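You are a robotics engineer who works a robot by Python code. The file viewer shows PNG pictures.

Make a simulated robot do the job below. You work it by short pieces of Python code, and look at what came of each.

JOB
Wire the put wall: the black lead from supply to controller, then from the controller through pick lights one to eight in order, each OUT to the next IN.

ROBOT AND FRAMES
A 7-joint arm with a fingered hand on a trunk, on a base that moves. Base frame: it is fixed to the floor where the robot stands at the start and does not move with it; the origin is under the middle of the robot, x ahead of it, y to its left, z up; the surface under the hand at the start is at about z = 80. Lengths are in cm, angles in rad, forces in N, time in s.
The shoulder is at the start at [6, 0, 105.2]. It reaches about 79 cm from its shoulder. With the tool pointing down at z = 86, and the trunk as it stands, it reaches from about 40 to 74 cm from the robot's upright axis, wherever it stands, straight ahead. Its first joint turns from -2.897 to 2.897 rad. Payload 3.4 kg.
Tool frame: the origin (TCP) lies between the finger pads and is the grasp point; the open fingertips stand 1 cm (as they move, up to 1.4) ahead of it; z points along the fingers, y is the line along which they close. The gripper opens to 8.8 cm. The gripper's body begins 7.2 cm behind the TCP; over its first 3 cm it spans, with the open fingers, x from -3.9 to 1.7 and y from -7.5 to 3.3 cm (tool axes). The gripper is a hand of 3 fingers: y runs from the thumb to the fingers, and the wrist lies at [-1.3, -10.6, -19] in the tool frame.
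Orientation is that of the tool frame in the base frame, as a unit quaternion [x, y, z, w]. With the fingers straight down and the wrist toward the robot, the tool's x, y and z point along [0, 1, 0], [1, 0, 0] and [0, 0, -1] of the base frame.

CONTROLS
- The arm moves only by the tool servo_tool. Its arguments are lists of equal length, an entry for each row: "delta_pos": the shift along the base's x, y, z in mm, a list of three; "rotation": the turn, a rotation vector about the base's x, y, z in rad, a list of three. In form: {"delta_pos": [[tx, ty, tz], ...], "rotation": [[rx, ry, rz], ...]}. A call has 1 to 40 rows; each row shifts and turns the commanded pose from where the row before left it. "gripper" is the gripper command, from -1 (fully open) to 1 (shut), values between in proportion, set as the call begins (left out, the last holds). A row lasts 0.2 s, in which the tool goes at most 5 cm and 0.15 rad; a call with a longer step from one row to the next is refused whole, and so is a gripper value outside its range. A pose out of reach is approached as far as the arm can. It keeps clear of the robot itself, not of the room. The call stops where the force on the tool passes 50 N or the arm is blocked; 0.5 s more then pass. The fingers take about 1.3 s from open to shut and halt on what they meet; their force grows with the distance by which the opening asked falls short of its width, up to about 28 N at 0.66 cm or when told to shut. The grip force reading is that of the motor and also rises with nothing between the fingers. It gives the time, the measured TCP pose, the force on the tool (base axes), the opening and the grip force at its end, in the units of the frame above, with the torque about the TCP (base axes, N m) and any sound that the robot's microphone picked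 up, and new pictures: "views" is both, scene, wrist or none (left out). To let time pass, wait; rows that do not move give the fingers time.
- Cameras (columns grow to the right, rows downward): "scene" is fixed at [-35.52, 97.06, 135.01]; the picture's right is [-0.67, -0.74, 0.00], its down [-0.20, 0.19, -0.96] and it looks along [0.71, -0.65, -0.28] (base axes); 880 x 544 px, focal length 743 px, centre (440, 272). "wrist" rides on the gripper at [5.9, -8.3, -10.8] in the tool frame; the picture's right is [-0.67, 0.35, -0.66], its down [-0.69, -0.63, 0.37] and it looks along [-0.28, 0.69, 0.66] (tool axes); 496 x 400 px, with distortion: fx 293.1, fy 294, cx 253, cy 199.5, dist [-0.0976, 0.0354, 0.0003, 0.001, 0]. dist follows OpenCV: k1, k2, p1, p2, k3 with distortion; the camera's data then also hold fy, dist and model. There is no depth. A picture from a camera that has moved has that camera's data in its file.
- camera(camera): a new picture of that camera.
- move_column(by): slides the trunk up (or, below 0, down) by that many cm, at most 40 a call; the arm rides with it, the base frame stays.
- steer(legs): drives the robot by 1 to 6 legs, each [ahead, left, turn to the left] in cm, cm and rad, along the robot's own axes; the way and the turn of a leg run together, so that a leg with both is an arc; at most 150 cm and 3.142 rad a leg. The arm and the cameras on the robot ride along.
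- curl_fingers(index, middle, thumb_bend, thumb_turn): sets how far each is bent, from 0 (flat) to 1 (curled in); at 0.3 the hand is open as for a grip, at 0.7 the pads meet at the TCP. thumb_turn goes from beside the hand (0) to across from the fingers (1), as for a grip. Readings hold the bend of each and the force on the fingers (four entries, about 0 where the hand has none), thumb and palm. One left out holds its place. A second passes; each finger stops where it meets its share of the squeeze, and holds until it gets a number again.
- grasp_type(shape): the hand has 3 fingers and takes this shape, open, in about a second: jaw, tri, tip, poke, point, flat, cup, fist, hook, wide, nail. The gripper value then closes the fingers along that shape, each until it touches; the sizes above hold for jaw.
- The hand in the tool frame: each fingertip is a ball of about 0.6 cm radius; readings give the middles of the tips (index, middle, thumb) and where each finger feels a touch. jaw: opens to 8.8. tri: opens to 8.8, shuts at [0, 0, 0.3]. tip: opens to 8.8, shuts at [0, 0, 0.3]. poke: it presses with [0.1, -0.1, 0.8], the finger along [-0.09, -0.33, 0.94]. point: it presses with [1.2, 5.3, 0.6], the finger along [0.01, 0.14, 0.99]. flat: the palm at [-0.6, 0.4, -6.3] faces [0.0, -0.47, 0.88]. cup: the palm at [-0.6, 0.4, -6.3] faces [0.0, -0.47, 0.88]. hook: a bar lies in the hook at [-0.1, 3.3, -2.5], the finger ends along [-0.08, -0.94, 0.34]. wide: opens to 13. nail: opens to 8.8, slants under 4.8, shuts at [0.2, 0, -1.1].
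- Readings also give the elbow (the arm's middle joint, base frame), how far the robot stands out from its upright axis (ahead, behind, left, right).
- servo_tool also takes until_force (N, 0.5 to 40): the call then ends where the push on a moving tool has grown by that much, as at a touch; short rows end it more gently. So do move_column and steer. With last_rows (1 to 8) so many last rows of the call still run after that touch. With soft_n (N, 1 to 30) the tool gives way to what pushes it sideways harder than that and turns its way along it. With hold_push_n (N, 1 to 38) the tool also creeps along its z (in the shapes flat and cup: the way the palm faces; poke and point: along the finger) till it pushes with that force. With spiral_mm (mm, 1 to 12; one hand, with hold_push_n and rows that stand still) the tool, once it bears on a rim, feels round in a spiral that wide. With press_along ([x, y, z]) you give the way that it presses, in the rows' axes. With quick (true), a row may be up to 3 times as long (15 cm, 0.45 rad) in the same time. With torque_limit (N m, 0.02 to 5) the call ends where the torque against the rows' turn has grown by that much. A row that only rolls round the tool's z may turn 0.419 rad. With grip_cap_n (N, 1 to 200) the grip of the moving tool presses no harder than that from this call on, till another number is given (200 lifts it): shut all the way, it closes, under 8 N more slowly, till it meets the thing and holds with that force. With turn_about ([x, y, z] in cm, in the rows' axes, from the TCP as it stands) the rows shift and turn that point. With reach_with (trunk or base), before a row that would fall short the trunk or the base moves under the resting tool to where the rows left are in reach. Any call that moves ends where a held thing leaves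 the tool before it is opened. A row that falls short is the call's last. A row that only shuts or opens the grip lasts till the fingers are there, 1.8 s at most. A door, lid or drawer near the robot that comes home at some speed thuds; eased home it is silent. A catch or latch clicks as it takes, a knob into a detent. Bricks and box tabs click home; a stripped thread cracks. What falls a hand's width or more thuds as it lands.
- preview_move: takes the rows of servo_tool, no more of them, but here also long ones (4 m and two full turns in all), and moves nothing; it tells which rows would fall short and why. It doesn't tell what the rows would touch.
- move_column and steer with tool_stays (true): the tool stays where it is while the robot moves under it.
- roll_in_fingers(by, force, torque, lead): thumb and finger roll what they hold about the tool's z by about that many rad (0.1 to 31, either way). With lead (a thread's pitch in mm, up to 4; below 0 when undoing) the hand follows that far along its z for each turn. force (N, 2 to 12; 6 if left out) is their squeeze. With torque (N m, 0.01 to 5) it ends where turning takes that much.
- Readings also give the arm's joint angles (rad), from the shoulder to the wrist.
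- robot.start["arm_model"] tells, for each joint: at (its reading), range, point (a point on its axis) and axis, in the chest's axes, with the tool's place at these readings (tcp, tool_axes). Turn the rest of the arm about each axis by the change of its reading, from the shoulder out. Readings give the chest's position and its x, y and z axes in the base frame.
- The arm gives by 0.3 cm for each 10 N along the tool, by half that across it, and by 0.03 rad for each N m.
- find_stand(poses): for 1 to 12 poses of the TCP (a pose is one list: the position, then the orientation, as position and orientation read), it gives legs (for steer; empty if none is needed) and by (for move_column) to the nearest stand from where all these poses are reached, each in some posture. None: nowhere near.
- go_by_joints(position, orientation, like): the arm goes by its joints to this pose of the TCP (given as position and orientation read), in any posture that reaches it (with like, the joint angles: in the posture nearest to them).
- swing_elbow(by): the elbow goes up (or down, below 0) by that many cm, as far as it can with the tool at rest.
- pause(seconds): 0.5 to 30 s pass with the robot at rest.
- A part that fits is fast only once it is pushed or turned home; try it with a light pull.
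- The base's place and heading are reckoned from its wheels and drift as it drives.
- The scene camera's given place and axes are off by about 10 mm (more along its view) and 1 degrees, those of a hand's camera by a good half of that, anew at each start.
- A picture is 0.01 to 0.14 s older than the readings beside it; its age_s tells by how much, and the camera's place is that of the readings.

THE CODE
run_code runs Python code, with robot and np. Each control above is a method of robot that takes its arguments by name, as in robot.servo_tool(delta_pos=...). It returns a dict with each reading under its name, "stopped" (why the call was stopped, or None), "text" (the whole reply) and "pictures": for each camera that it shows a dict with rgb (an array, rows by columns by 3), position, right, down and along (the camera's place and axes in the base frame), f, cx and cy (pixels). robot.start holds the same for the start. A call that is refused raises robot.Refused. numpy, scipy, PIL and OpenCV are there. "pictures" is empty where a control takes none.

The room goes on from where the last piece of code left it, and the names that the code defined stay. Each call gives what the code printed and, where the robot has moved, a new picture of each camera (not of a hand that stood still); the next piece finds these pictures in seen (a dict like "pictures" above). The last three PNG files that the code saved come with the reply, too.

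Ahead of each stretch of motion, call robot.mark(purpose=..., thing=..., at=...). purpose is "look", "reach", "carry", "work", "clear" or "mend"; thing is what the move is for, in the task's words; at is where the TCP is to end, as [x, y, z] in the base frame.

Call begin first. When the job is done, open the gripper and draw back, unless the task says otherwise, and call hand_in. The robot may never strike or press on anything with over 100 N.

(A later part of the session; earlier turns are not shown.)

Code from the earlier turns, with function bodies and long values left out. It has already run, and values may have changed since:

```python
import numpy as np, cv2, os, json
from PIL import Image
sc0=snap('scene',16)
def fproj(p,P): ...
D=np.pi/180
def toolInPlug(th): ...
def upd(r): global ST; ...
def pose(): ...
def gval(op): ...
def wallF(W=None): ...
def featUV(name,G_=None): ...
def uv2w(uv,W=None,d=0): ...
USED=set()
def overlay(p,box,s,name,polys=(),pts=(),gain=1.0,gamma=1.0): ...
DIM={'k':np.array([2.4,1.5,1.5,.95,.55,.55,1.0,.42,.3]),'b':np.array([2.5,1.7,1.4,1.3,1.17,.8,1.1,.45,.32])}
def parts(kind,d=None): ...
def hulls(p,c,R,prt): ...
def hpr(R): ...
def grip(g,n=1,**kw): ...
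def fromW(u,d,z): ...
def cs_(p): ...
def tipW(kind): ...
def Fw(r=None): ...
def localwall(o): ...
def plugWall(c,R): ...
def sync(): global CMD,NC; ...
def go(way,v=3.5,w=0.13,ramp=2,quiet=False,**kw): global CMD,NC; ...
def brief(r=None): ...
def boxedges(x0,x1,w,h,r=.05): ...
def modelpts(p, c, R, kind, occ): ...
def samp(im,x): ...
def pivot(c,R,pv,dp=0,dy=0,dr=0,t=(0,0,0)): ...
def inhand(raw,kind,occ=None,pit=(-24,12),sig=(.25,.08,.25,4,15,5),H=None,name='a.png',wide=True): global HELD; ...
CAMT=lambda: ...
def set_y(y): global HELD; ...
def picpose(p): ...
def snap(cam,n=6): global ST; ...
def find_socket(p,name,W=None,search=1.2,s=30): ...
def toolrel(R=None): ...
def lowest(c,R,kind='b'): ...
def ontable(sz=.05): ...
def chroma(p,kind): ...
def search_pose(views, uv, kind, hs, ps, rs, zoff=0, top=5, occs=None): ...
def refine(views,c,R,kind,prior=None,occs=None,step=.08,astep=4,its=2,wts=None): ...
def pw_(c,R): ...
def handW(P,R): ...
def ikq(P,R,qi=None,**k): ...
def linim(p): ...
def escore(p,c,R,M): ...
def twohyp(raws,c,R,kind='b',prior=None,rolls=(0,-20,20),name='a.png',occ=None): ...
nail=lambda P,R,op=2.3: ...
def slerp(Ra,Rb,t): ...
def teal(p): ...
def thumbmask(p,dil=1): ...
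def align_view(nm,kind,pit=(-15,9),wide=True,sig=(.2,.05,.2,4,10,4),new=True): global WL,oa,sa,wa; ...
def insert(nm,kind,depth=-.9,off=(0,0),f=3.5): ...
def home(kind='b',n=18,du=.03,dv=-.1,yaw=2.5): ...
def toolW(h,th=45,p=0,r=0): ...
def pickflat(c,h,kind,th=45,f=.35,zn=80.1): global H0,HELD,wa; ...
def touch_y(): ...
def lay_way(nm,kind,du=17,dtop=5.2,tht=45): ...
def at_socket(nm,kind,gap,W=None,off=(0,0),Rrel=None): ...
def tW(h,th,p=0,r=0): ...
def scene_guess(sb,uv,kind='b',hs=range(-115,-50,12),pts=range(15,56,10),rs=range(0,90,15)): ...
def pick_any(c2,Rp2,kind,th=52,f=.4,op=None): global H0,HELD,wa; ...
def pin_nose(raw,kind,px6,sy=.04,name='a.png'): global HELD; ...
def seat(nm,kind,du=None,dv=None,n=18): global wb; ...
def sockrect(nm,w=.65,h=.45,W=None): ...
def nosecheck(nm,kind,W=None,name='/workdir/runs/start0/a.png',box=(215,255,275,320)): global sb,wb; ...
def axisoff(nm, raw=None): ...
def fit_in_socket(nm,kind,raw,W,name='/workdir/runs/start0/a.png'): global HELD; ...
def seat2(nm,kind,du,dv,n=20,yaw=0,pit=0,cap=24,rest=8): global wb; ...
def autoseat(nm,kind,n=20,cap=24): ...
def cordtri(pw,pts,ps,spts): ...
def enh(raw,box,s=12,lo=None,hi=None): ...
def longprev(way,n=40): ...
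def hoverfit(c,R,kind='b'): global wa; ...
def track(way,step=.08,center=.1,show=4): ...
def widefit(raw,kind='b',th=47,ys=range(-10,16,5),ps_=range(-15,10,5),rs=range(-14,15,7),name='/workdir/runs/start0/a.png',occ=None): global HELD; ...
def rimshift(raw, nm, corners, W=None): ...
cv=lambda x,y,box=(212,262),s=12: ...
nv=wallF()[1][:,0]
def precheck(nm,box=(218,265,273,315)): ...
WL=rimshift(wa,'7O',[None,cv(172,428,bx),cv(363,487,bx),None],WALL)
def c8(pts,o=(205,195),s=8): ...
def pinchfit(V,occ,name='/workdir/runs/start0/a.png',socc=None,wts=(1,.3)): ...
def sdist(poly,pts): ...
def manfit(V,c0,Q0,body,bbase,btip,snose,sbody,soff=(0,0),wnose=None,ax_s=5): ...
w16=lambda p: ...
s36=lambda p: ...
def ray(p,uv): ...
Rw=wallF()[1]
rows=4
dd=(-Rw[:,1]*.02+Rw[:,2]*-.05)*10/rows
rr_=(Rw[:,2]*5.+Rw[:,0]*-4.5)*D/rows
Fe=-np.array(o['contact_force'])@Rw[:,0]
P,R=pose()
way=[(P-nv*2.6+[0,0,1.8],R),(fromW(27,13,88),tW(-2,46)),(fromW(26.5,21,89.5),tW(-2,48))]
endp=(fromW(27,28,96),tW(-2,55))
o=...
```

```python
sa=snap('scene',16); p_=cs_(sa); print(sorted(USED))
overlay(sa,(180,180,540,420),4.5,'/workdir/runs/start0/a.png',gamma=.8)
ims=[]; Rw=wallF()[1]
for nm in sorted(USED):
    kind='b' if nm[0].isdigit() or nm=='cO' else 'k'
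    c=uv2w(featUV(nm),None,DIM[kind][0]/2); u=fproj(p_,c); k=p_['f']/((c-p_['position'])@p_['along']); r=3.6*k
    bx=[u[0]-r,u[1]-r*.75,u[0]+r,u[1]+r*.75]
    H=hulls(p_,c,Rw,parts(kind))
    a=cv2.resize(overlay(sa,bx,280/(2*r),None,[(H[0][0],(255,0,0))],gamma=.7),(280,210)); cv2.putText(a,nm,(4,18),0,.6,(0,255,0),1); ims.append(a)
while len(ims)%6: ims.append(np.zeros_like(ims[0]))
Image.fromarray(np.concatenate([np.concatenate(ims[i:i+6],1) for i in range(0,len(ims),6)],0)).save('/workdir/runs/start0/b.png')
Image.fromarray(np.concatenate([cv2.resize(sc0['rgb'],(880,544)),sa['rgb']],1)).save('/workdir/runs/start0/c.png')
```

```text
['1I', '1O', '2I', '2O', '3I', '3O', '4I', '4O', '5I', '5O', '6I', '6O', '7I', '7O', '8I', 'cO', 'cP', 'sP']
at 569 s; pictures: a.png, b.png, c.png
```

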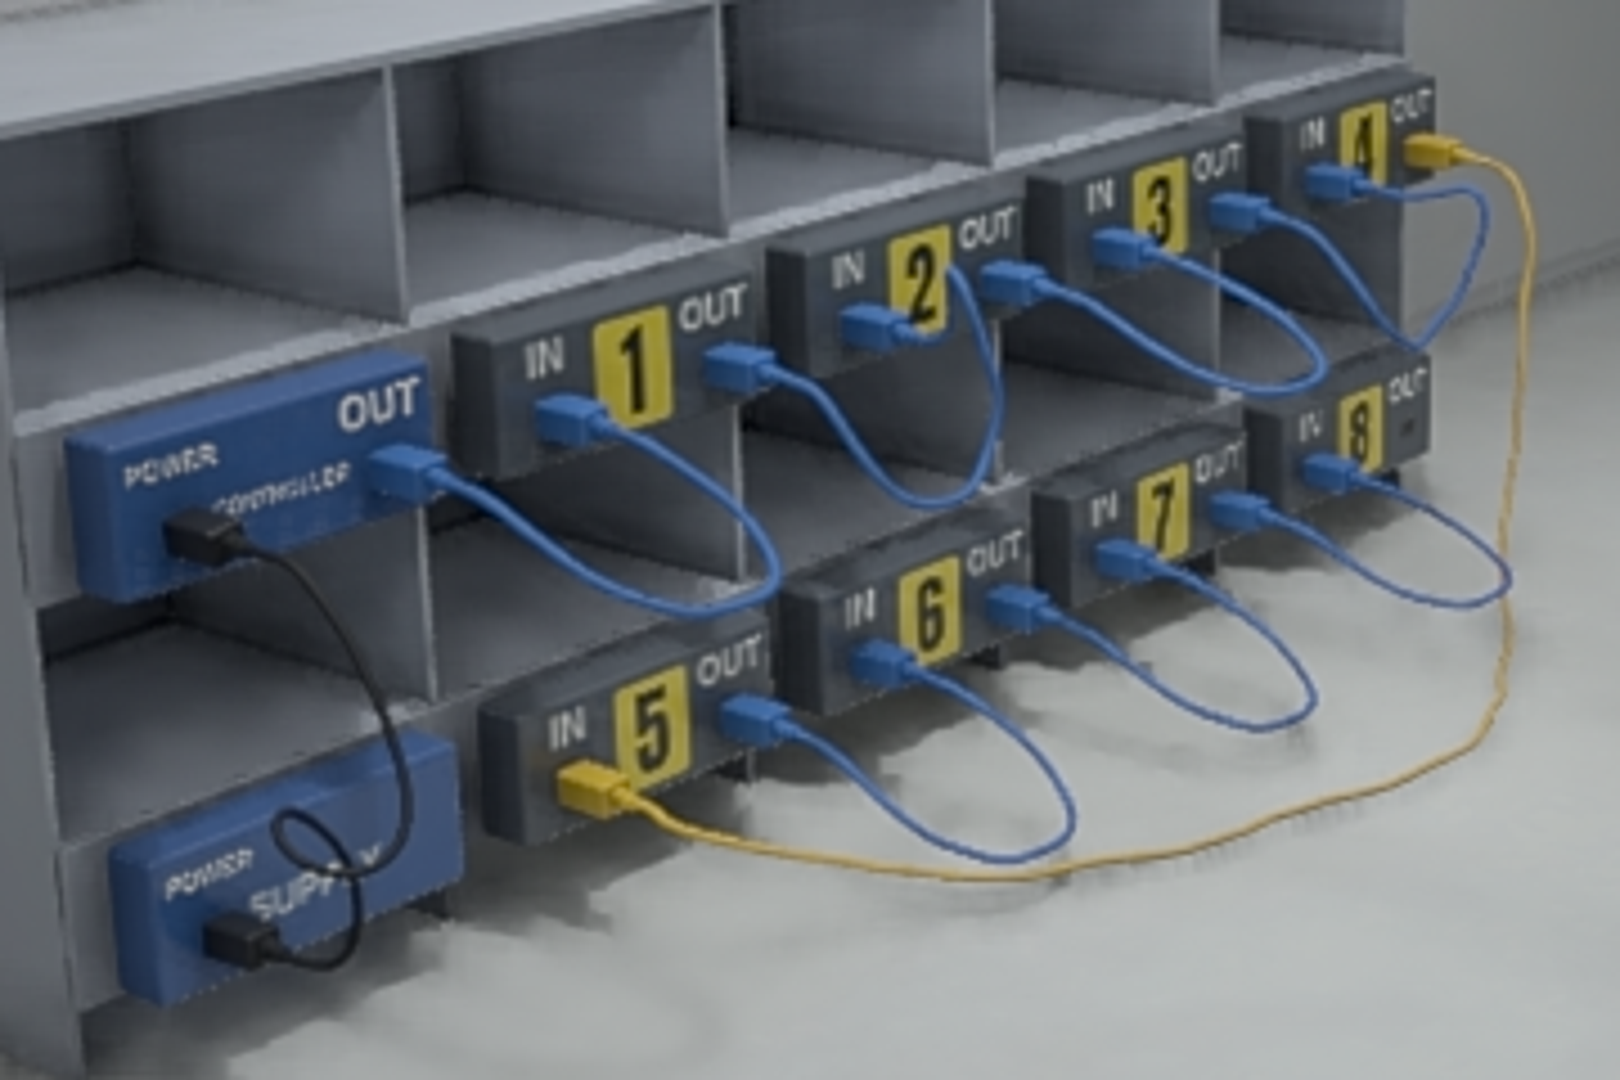

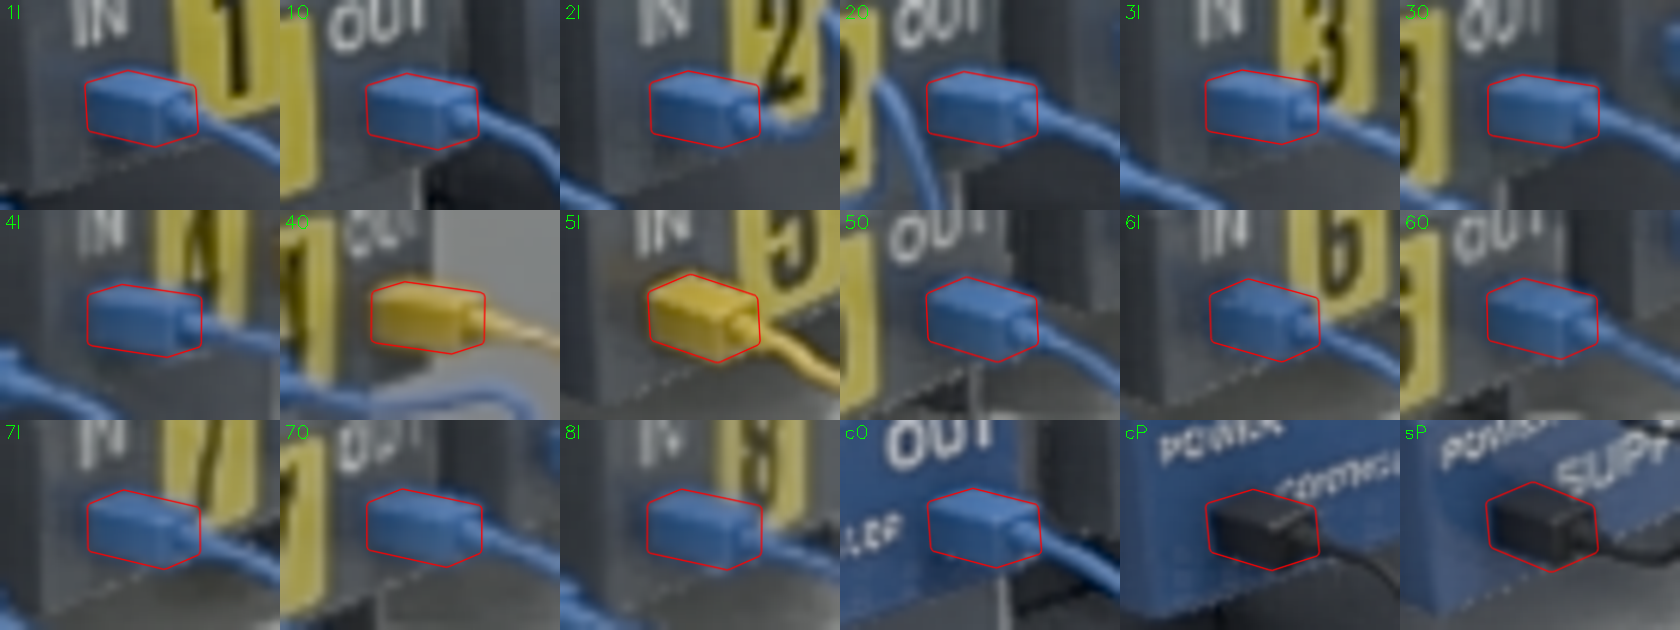

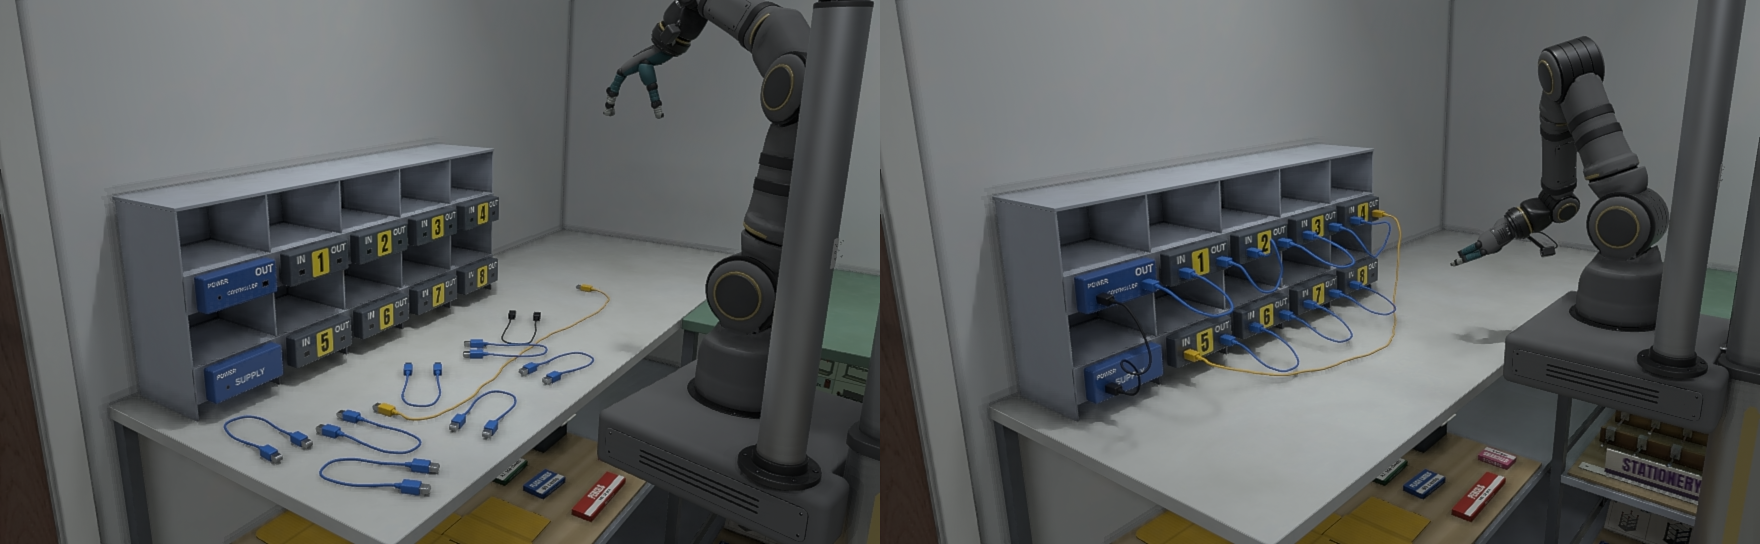

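```python
P,R=pose(); robot.mark(purpose='clear',thing='hand, clear of the put wall',at=P.round(1).tolist())
o=grip(-1)
```

```text
t 574.5 pos [51.03, -19.84, 96.1] F [-0.07, -0.03, -0.05] open 7.6 ff [0.0, 0.0, 0.0] q [ 0.02  0.39 -0.83  2.41 -1.61 -1.38 -0.69] elb z 133.38
at 575 s; pictures: scene, wrist
```

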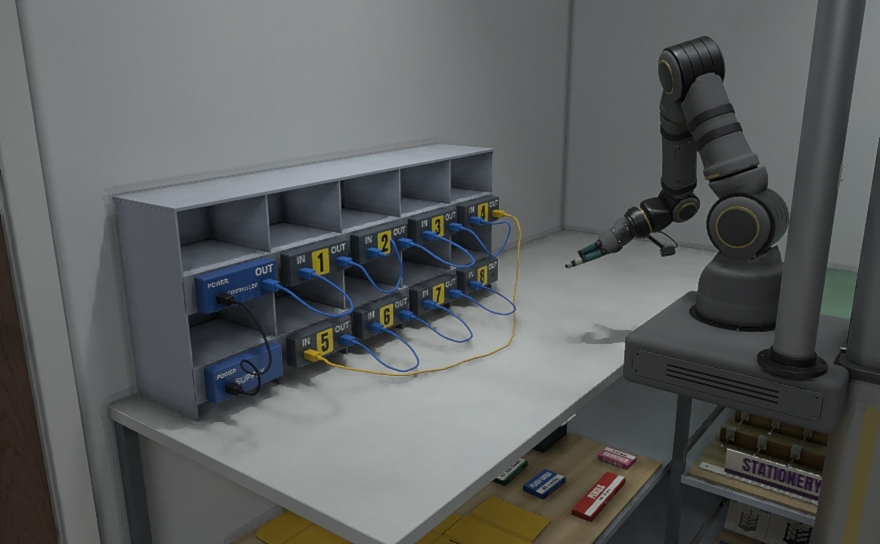

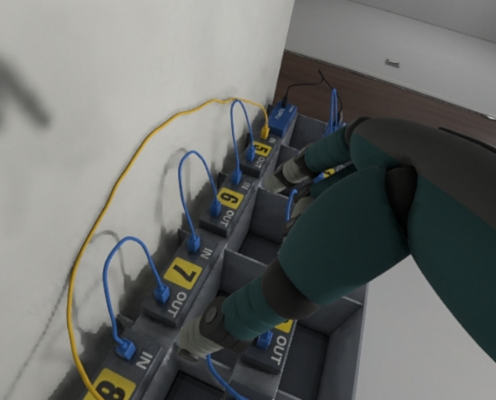

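Request:
hand_in()

```text
Handed in.
```

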